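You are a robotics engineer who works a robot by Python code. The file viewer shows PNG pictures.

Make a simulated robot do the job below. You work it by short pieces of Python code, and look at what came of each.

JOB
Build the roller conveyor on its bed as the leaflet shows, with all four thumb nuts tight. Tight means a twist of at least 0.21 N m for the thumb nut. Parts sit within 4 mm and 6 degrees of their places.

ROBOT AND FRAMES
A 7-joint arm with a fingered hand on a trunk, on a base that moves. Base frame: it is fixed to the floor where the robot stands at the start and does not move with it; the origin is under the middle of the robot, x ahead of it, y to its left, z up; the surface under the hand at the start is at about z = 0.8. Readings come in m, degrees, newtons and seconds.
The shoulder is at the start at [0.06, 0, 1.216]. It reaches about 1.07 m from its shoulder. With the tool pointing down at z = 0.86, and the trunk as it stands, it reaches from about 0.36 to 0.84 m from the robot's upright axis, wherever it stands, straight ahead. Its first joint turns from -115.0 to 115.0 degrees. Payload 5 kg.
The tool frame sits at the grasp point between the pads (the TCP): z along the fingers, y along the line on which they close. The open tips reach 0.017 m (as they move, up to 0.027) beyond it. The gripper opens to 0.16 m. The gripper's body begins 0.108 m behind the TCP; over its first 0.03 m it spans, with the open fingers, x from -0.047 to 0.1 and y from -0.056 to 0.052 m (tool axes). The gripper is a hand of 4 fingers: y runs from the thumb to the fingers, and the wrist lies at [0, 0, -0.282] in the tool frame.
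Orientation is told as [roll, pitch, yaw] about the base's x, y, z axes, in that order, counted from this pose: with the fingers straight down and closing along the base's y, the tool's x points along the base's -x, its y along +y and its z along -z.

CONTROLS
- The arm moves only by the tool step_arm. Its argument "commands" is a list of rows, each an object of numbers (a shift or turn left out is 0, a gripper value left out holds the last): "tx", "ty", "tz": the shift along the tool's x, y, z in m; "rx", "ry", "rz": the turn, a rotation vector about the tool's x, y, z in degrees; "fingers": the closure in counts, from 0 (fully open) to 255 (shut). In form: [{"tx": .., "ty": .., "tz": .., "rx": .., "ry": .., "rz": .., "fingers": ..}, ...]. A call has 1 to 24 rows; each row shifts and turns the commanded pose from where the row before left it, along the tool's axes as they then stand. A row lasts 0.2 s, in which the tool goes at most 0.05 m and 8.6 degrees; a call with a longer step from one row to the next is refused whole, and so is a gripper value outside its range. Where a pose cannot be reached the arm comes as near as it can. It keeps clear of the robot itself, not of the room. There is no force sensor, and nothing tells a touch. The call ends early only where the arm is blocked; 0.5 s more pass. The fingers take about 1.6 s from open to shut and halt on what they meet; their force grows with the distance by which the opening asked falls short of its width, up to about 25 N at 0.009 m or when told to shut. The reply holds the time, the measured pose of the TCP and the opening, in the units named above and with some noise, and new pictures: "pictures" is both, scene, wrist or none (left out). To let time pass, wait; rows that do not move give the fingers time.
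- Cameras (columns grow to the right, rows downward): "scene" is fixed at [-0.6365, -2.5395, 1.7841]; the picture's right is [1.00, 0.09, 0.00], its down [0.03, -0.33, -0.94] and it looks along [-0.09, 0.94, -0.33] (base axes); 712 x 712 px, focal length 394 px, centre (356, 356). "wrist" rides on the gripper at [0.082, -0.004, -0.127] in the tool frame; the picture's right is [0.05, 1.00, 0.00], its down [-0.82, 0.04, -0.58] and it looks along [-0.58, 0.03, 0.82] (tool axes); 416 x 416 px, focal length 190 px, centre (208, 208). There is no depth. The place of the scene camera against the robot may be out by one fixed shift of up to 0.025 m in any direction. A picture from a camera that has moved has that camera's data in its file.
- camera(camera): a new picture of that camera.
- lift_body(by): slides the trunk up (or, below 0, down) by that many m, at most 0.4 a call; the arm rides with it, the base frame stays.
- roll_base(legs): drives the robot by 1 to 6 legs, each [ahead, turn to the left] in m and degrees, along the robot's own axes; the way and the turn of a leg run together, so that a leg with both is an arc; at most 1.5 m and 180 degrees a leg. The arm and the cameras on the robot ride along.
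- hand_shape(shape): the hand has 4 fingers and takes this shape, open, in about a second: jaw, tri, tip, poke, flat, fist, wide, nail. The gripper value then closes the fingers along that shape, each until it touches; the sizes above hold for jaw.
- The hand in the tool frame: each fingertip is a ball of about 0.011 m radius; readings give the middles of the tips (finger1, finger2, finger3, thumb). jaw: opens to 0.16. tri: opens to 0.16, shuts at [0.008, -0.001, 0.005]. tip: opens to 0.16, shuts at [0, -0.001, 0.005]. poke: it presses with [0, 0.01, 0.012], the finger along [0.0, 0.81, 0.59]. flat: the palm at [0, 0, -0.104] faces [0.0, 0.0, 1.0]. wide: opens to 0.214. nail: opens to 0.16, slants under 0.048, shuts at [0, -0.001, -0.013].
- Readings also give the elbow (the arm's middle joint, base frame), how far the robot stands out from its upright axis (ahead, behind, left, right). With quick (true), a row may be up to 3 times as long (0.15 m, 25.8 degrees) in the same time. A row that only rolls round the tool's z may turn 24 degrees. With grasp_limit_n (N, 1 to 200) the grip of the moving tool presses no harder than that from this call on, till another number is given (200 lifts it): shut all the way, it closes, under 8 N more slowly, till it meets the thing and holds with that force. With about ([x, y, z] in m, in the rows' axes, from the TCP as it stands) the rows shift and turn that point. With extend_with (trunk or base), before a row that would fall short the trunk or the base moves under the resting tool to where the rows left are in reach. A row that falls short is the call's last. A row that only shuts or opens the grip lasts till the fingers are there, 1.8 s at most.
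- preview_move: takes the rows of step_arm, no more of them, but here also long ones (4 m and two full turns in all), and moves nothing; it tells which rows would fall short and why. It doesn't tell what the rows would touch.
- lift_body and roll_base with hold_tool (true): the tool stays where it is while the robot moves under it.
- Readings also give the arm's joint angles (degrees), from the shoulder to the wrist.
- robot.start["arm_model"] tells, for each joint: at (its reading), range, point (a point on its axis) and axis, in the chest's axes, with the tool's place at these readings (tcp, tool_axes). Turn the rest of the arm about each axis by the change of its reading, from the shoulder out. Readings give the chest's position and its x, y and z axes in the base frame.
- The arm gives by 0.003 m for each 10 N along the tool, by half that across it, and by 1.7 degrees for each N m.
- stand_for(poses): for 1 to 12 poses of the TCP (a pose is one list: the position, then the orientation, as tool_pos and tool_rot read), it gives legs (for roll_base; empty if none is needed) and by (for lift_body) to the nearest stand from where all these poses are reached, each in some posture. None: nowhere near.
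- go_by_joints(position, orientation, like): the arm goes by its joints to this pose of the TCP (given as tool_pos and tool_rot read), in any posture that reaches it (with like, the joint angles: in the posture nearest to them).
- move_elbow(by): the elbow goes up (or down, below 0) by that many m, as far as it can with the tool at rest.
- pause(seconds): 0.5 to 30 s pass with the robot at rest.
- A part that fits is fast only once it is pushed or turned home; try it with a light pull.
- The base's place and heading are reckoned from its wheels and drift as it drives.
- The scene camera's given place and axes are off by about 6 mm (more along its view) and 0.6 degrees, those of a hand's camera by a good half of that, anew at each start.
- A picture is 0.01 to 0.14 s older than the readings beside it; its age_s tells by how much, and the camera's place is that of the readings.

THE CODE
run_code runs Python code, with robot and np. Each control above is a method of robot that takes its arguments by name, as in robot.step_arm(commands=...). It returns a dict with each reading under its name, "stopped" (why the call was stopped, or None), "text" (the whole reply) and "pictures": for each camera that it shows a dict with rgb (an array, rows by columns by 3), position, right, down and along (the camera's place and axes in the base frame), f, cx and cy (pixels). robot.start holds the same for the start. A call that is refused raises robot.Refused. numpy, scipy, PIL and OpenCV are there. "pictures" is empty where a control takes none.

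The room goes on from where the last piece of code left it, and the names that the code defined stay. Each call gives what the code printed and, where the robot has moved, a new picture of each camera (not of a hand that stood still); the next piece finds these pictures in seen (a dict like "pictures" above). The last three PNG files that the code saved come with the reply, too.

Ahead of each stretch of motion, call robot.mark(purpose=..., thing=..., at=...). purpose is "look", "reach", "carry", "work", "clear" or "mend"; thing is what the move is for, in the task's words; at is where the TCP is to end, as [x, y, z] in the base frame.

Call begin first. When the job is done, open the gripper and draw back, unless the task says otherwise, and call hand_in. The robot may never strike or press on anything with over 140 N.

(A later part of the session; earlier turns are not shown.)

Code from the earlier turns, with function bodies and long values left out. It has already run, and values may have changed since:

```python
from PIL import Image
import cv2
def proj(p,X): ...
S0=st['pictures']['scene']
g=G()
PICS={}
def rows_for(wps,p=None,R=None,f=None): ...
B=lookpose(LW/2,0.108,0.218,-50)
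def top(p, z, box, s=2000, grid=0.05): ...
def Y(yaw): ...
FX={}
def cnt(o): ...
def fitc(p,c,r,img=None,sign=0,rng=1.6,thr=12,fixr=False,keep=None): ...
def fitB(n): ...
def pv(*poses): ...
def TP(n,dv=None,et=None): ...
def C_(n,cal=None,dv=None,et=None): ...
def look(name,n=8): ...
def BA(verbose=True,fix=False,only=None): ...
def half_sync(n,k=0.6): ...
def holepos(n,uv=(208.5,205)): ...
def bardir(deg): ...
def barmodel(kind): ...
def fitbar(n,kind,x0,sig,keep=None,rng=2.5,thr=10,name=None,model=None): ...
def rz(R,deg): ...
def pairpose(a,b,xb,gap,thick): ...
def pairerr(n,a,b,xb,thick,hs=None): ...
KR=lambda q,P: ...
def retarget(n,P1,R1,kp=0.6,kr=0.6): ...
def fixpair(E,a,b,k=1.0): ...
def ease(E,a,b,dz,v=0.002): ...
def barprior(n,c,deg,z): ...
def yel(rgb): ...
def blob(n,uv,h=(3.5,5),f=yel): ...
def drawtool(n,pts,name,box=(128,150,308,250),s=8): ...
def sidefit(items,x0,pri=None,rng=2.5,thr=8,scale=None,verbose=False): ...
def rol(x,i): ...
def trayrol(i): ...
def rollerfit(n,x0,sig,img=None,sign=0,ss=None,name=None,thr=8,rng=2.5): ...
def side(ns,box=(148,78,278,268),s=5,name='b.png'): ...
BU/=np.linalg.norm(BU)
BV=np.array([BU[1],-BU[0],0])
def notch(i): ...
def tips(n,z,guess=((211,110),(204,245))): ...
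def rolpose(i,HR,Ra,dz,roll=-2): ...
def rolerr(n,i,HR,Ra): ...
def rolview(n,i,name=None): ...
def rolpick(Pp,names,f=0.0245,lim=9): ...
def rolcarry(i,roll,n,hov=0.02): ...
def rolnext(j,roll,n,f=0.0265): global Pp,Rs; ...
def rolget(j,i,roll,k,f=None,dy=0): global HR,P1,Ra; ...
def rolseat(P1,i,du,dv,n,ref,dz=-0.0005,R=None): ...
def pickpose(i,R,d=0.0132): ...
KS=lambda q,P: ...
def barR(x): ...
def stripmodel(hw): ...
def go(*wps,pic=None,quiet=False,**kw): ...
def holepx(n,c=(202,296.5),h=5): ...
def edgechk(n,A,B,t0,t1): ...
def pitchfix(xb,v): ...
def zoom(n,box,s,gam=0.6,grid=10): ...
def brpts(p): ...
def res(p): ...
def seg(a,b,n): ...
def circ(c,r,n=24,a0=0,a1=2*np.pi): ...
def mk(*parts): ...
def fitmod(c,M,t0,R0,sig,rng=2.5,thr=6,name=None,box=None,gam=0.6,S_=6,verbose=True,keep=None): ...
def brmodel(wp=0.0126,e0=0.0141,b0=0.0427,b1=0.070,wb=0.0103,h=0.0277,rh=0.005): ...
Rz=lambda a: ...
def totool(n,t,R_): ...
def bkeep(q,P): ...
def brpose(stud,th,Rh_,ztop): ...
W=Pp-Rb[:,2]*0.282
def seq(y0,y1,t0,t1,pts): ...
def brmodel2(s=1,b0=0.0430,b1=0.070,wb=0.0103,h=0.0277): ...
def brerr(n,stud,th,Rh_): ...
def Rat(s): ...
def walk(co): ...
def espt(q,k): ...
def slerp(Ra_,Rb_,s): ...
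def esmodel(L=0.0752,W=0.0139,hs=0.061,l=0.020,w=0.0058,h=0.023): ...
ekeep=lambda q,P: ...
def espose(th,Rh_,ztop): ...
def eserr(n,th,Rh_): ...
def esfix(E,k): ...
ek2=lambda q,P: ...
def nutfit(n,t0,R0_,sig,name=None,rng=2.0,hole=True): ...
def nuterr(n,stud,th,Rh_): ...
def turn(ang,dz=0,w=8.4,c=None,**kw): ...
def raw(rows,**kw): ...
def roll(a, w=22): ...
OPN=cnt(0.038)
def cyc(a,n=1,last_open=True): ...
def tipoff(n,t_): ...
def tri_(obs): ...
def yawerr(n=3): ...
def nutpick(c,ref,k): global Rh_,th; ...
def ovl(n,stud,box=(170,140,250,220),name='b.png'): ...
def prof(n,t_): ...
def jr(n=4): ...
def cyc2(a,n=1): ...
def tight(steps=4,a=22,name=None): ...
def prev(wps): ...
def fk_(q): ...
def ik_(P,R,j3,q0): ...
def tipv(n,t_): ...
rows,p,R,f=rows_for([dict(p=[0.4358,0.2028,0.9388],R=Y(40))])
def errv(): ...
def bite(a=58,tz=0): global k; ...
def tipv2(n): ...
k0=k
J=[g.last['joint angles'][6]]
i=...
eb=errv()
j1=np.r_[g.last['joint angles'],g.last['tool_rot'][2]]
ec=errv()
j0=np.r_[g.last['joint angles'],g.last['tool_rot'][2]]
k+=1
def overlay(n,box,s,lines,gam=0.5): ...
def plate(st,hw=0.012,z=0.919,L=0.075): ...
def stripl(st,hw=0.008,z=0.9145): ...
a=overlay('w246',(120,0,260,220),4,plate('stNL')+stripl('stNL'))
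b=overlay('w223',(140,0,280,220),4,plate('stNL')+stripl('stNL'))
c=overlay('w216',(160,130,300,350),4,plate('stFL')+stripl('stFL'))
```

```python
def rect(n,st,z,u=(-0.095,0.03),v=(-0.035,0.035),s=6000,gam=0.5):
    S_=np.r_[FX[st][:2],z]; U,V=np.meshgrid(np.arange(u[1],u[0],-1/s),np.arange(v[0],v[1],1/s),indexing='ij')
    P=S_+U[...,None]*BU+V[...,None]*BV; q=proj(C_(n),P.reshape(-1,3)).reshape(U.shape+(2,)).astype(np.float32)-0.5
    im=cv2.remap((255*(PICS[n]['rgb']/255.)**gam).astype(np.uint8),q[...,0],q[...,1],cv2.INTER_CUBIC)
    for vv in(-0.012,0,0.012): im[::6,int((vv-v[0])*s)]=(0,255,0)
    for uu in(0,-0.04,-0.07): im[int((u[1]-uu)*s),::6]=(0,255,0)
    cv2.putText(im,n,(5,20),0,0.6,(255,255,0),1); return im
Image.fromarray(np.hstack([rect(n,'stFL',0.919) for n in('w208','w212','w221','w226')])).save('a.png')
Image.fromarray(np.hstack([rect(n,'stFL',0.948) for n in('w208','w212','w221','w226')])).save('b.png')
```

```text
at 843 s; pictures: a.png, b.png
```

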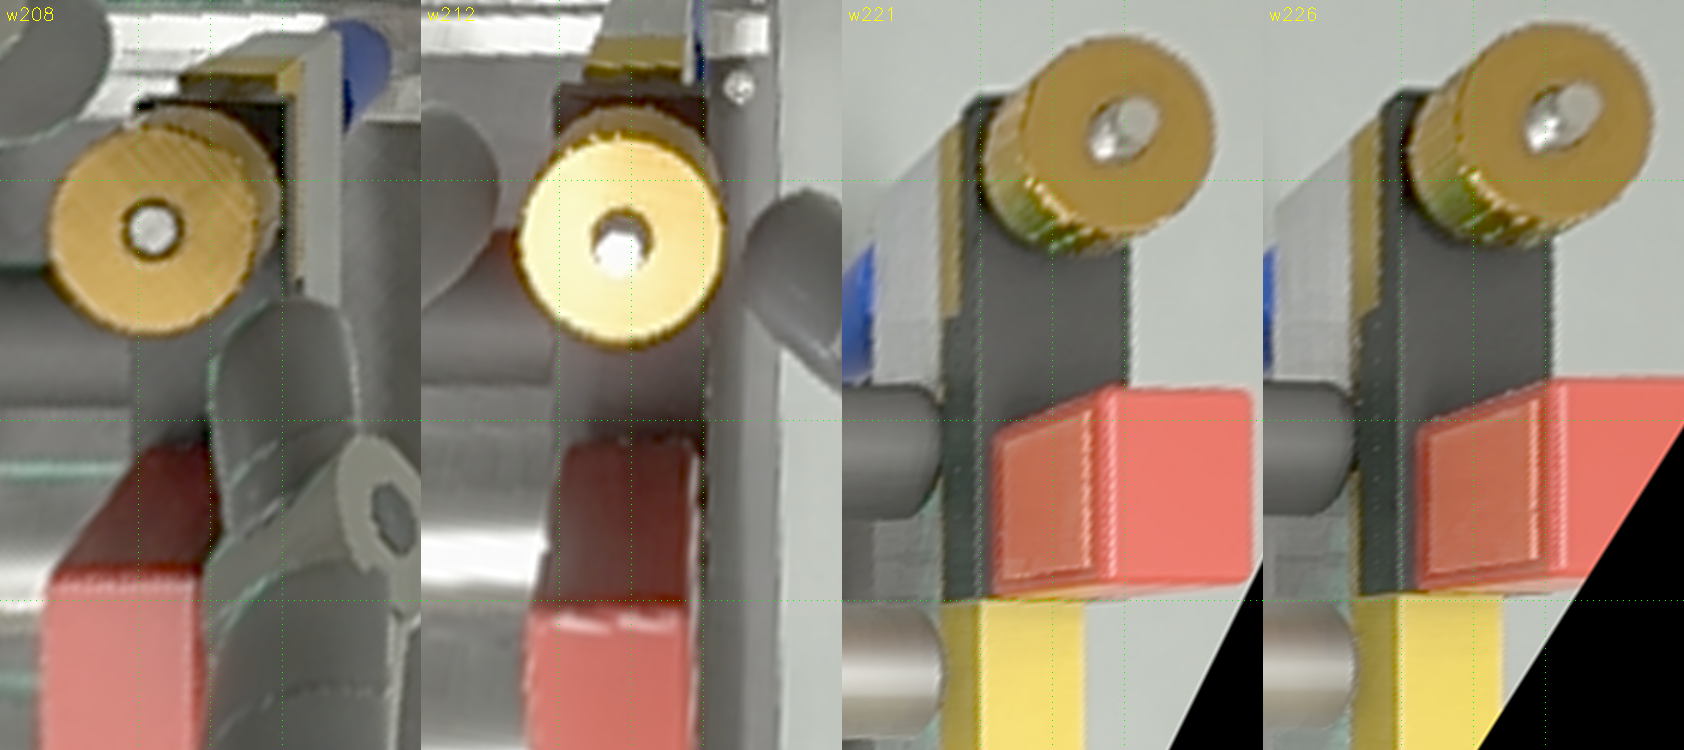

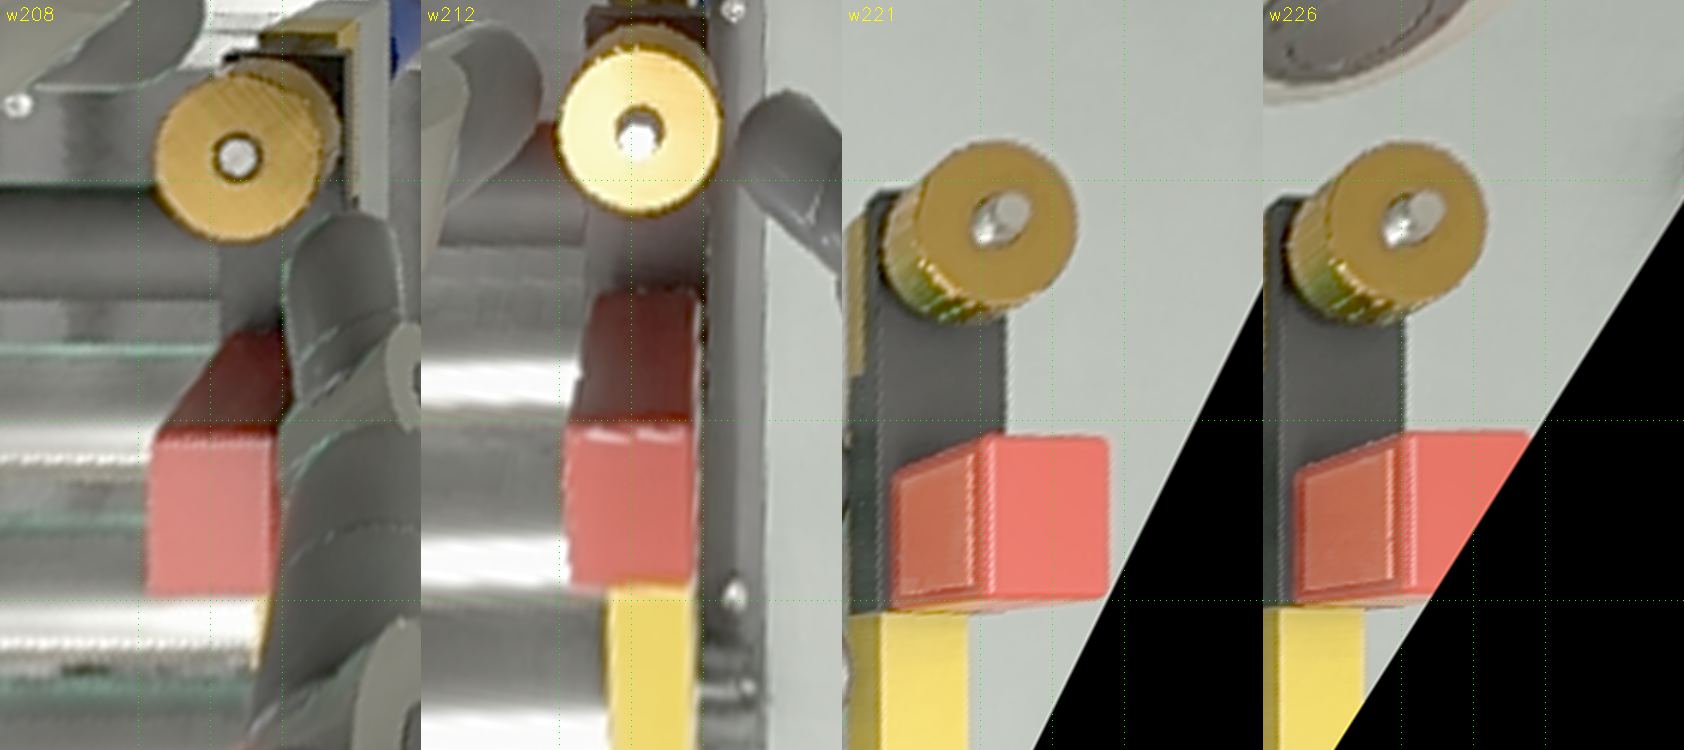

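```python
Pf=np.array([0.56,0.065,1.08])
robot.mark(purpose='clear',thing='thumb nut',at=Pf.tolist())
wps=[dict(p=g.p+[0,0,0.014],v=0.014),dict(p=g.p+[0.004,0,0.045],v=0.03),dict(p=[0.49,0.15,1.04],R=Y(40),f=cnt(0.09),v=0.03),dict(p=Pf,R=Y(5.74),f=0,v=0.03),dict(n=1)]
rows,_,_,_=rows_for(wps); print(robot.preview_move(commands=rows)['text'])
go(*wps)
look('w%d'%k,n=16); wf='w%d'%k; k+=1
Image.fromarray(zoom(wf,(40,0,380,220),4.5,gam=0.65,grid=40)).save('a.png')
```

```text
every row is in reach
fingertips at the last pose, as now bent (base frame): [[0.518, 0.182, 1.092], [0.557, 0.094, 1.074], [0.578, 0.19, 1.094], [0.564, 0.034, 1.076]]
t 846.6 pos [0.5626, 0.0661, 1.0794] rot [0.3, 0.3, 6.0] open 0.1577 stop None | err mm [ 2.6  1.1 -0.6] deg [0.3 0.3 0.3] J [-0.3, -0.3, 8.5, 112.6, -22.6, 80.6, -110.3]
w250 tool [0.561  0.0646 1.0797] [0.24 0.34 6.03] err mm [ 1.  -0.4 -0.3] deg [0.2  0.37 0.29]
at 847 s; pictures: scene, wrist, a.png
```

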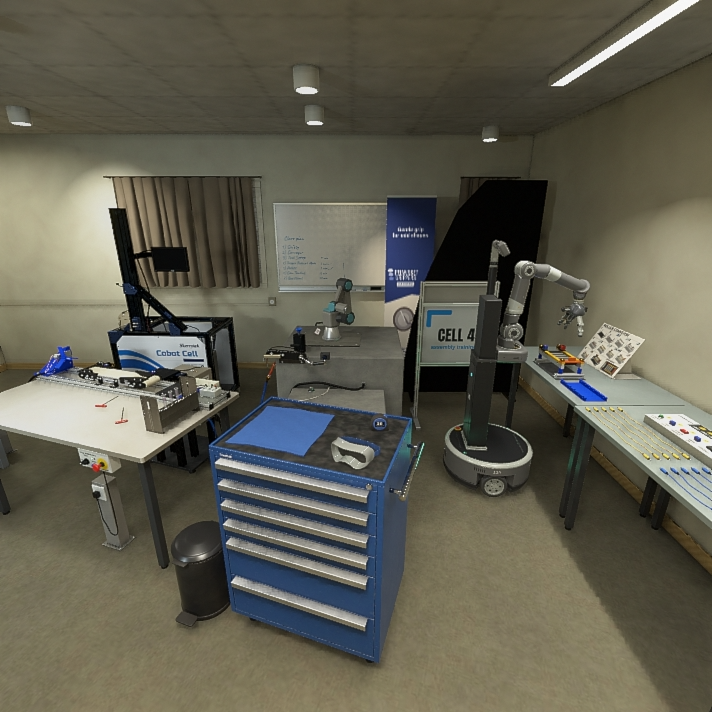

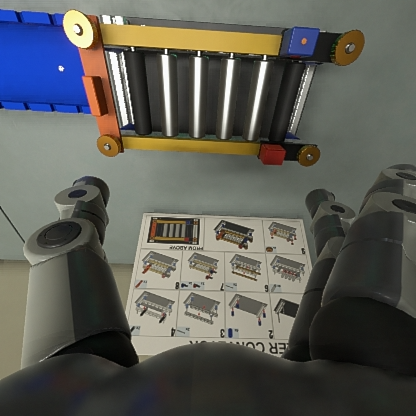

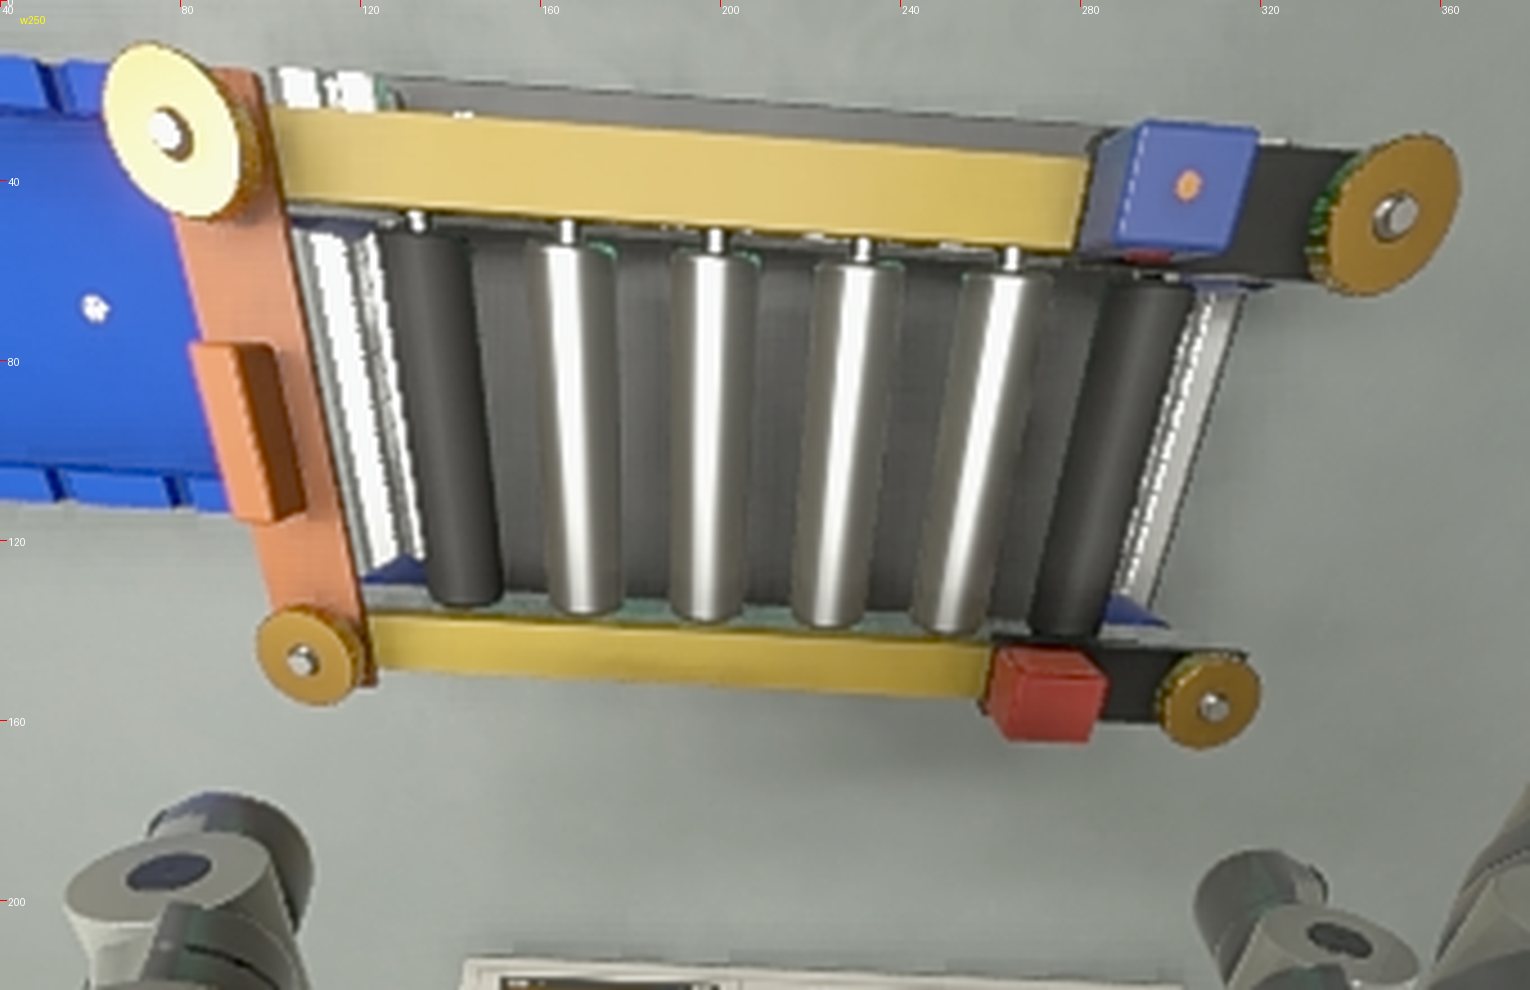

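```python
im=Image.fromarray((255*(PICS[wf]['rgb']/255.)**0.8).astype(np.uint8))
A=im.crop((143,212,210,255)).resize((67*12,43*12),Image.LANCZOS).rotate(180)
top=rect(wf,'stFR',0.925,u=(-0.04,0.33),v=(-0.155,0.035),s=2200,gam=0.7)
B=Image.fromarray(np.ascontiguousarray(np.rot90(top,1)))
W=Image.new('RGB',(A.width+B.width,max(A.height,B.height))); W.paste(A,(0,0)); W.paste(B,(A.width,0)); W.save('a.png')
sc=[robot.camera(camera='scene')['pictures']['scene']['rgb'].astype(float) for i in range(4)]
S0=robot.start['pictures']['scene']['rgb']
f=lambda a:np.array(Image.fromarray(a.astype(np.uint8)).crop((500,290,712,500)).resize((848,840),Image.LANCZOS))
Image.fromarray(np.hstack([f(S0),f(np.mean(sc,0))])).save('b.png')
for st in('stNR','stFR','stNL','stFL'):
    c,r,rms,n=fitc(C_(wf),np.r_[FX[st][:2],0.9347],0.0143,rng=2.0); print(st,((c[:2]-FX[st][:2])*1000).round(1),round(r*1000,2),round(rms,2),n)
```

```text
Traceback (most recent call last):
  File "code242", line 3, in <module>
    top=rect(wf,'stFR',0.925,u=(-0.04,0.33),v=(-0.155,0.035),s=2200,gam=0.7)
  File "code240", line 6, in rect
    for uu in(0,-0.04,-0.07): im[int((u[1]-uu)*s),::6]=(0,255,0)
                              ~~^^^^^^^^^^^^^^^^^^^^^^
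IndexError: index 814 is out of bounds for axis 0 with size 814
at 847 s; pictures: none, as the robot has not moved
```

```python
top=rect(wf,'stFR',0.925,u=(-0.075,0.33),v=(-0.155,0.035),s=2000,gam=0.7)
B=Image.fromarray(np.ascontiguousarray(np.rot90(top,1)))
W=Image.new('RGB',(A.width+B.width,max(A.height,B.height))); W.paste(A,(0,0)); W.paste(B,(A.width,0)); W.save('a.png')
sc=[robot.camera(camera='scene')['pictures']['scene']['rgb'].astype(float) for i in range(4)]
S0=robot.start['pictures']['scene']['rgb']
f=lambda a:np.array(Image.fromarray(a.astype(np.uint8)).crop((500,290,712,500)).resize((848,840),Image.LANCZOS))
Image.fromarray(np.hstack([f(S0),f(np.mean(sc,0))])).save('b.png')
for st in('stNR','stFR','stNL','stFL'):
    c,r,rms,n=fitc(C_(wf),np.r_[FX[st][:2],0.9347],0.0143,rng=2.0); print(st,((c[:2]-FX[st][:2])*1000).round(1),round(r*1000,2),round(rms,2),n)
```

```text
stNR [ 1.8 -0.2] 14.65 0.12 60
stFR [ 1.6 -0.3] 14.7 0.15 58
stNL [ 1.4 -0.7] 15.22 0.14 48
stFL [ 0.5 -0.2] 15.07 0.17 57
at 847 s; pictures: a.png, b.png
```

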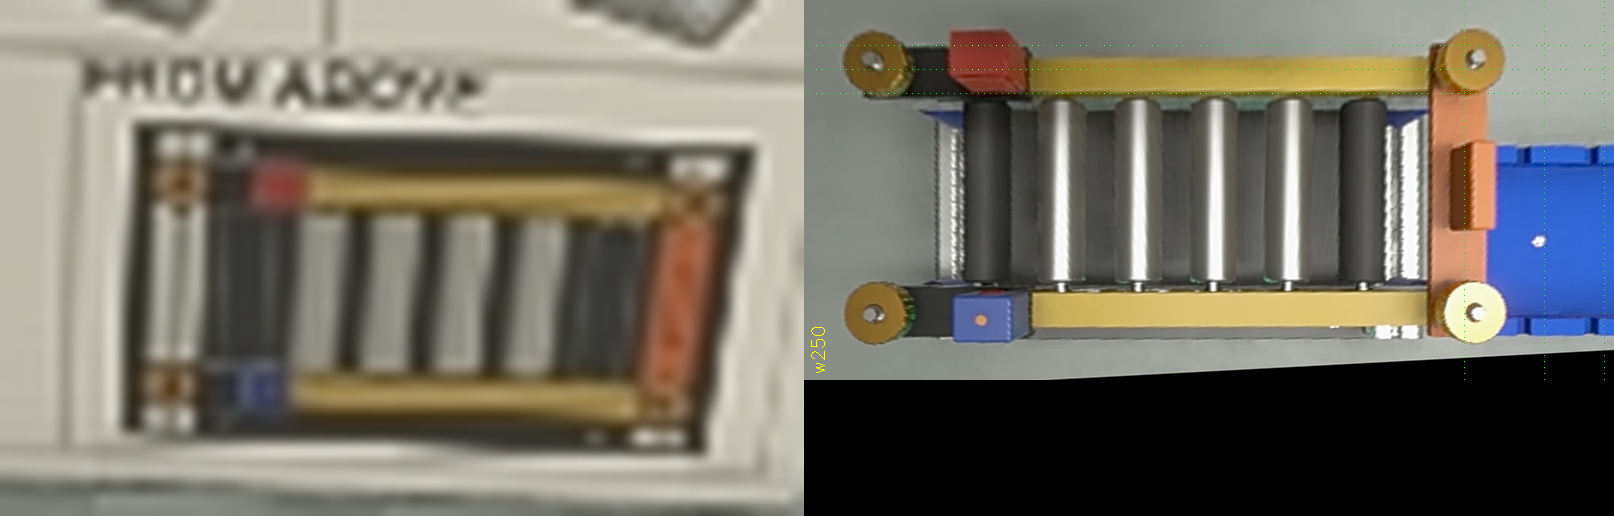

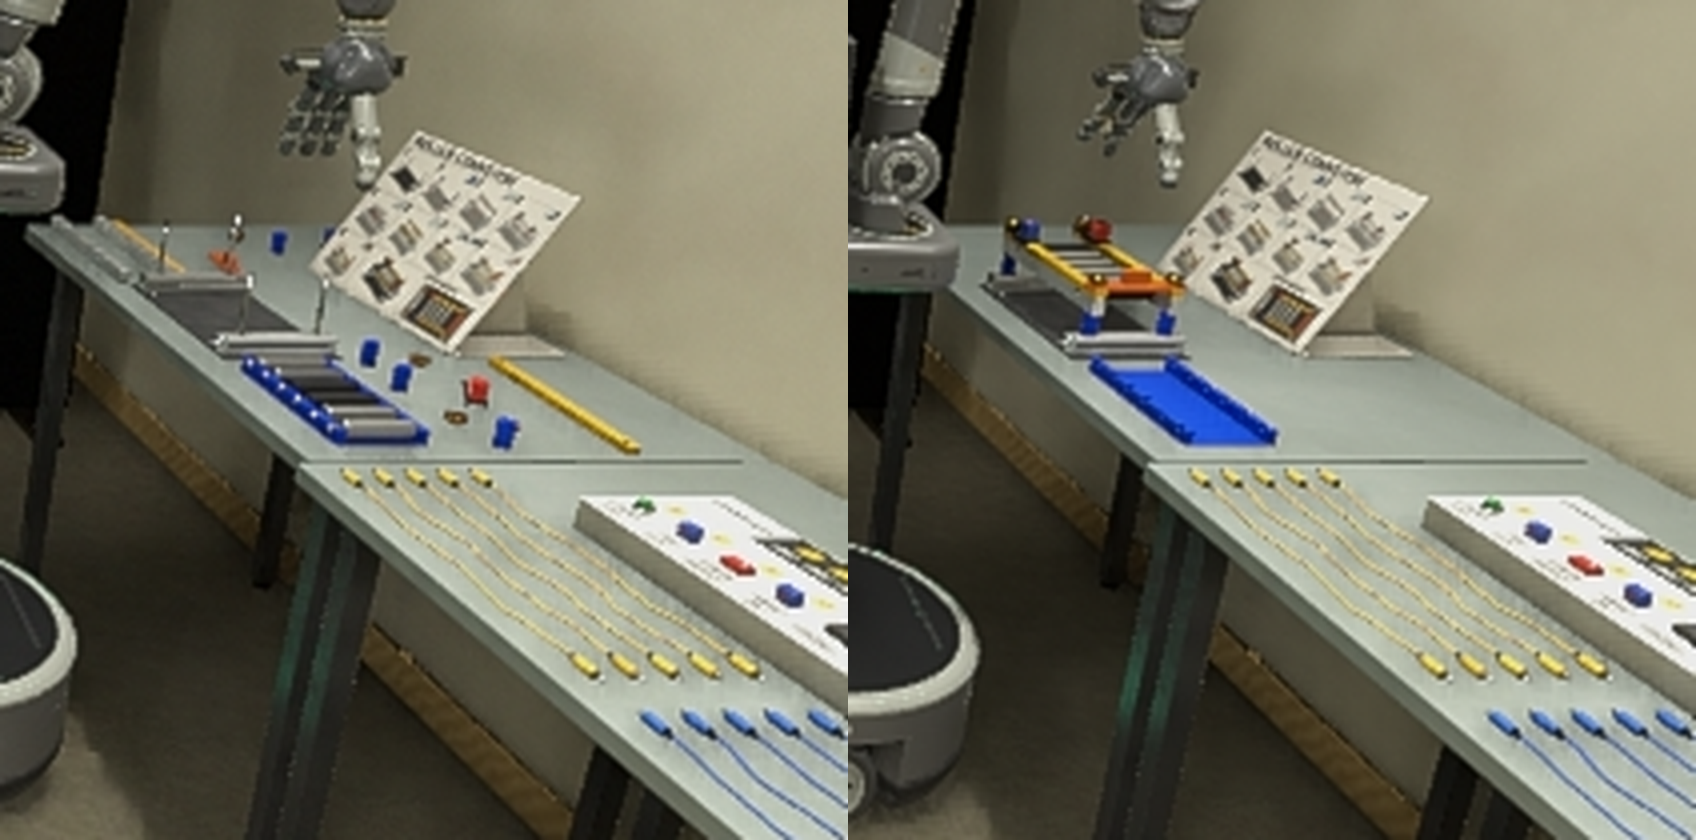

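Request:
hand_in()

```text
Handed in.
```

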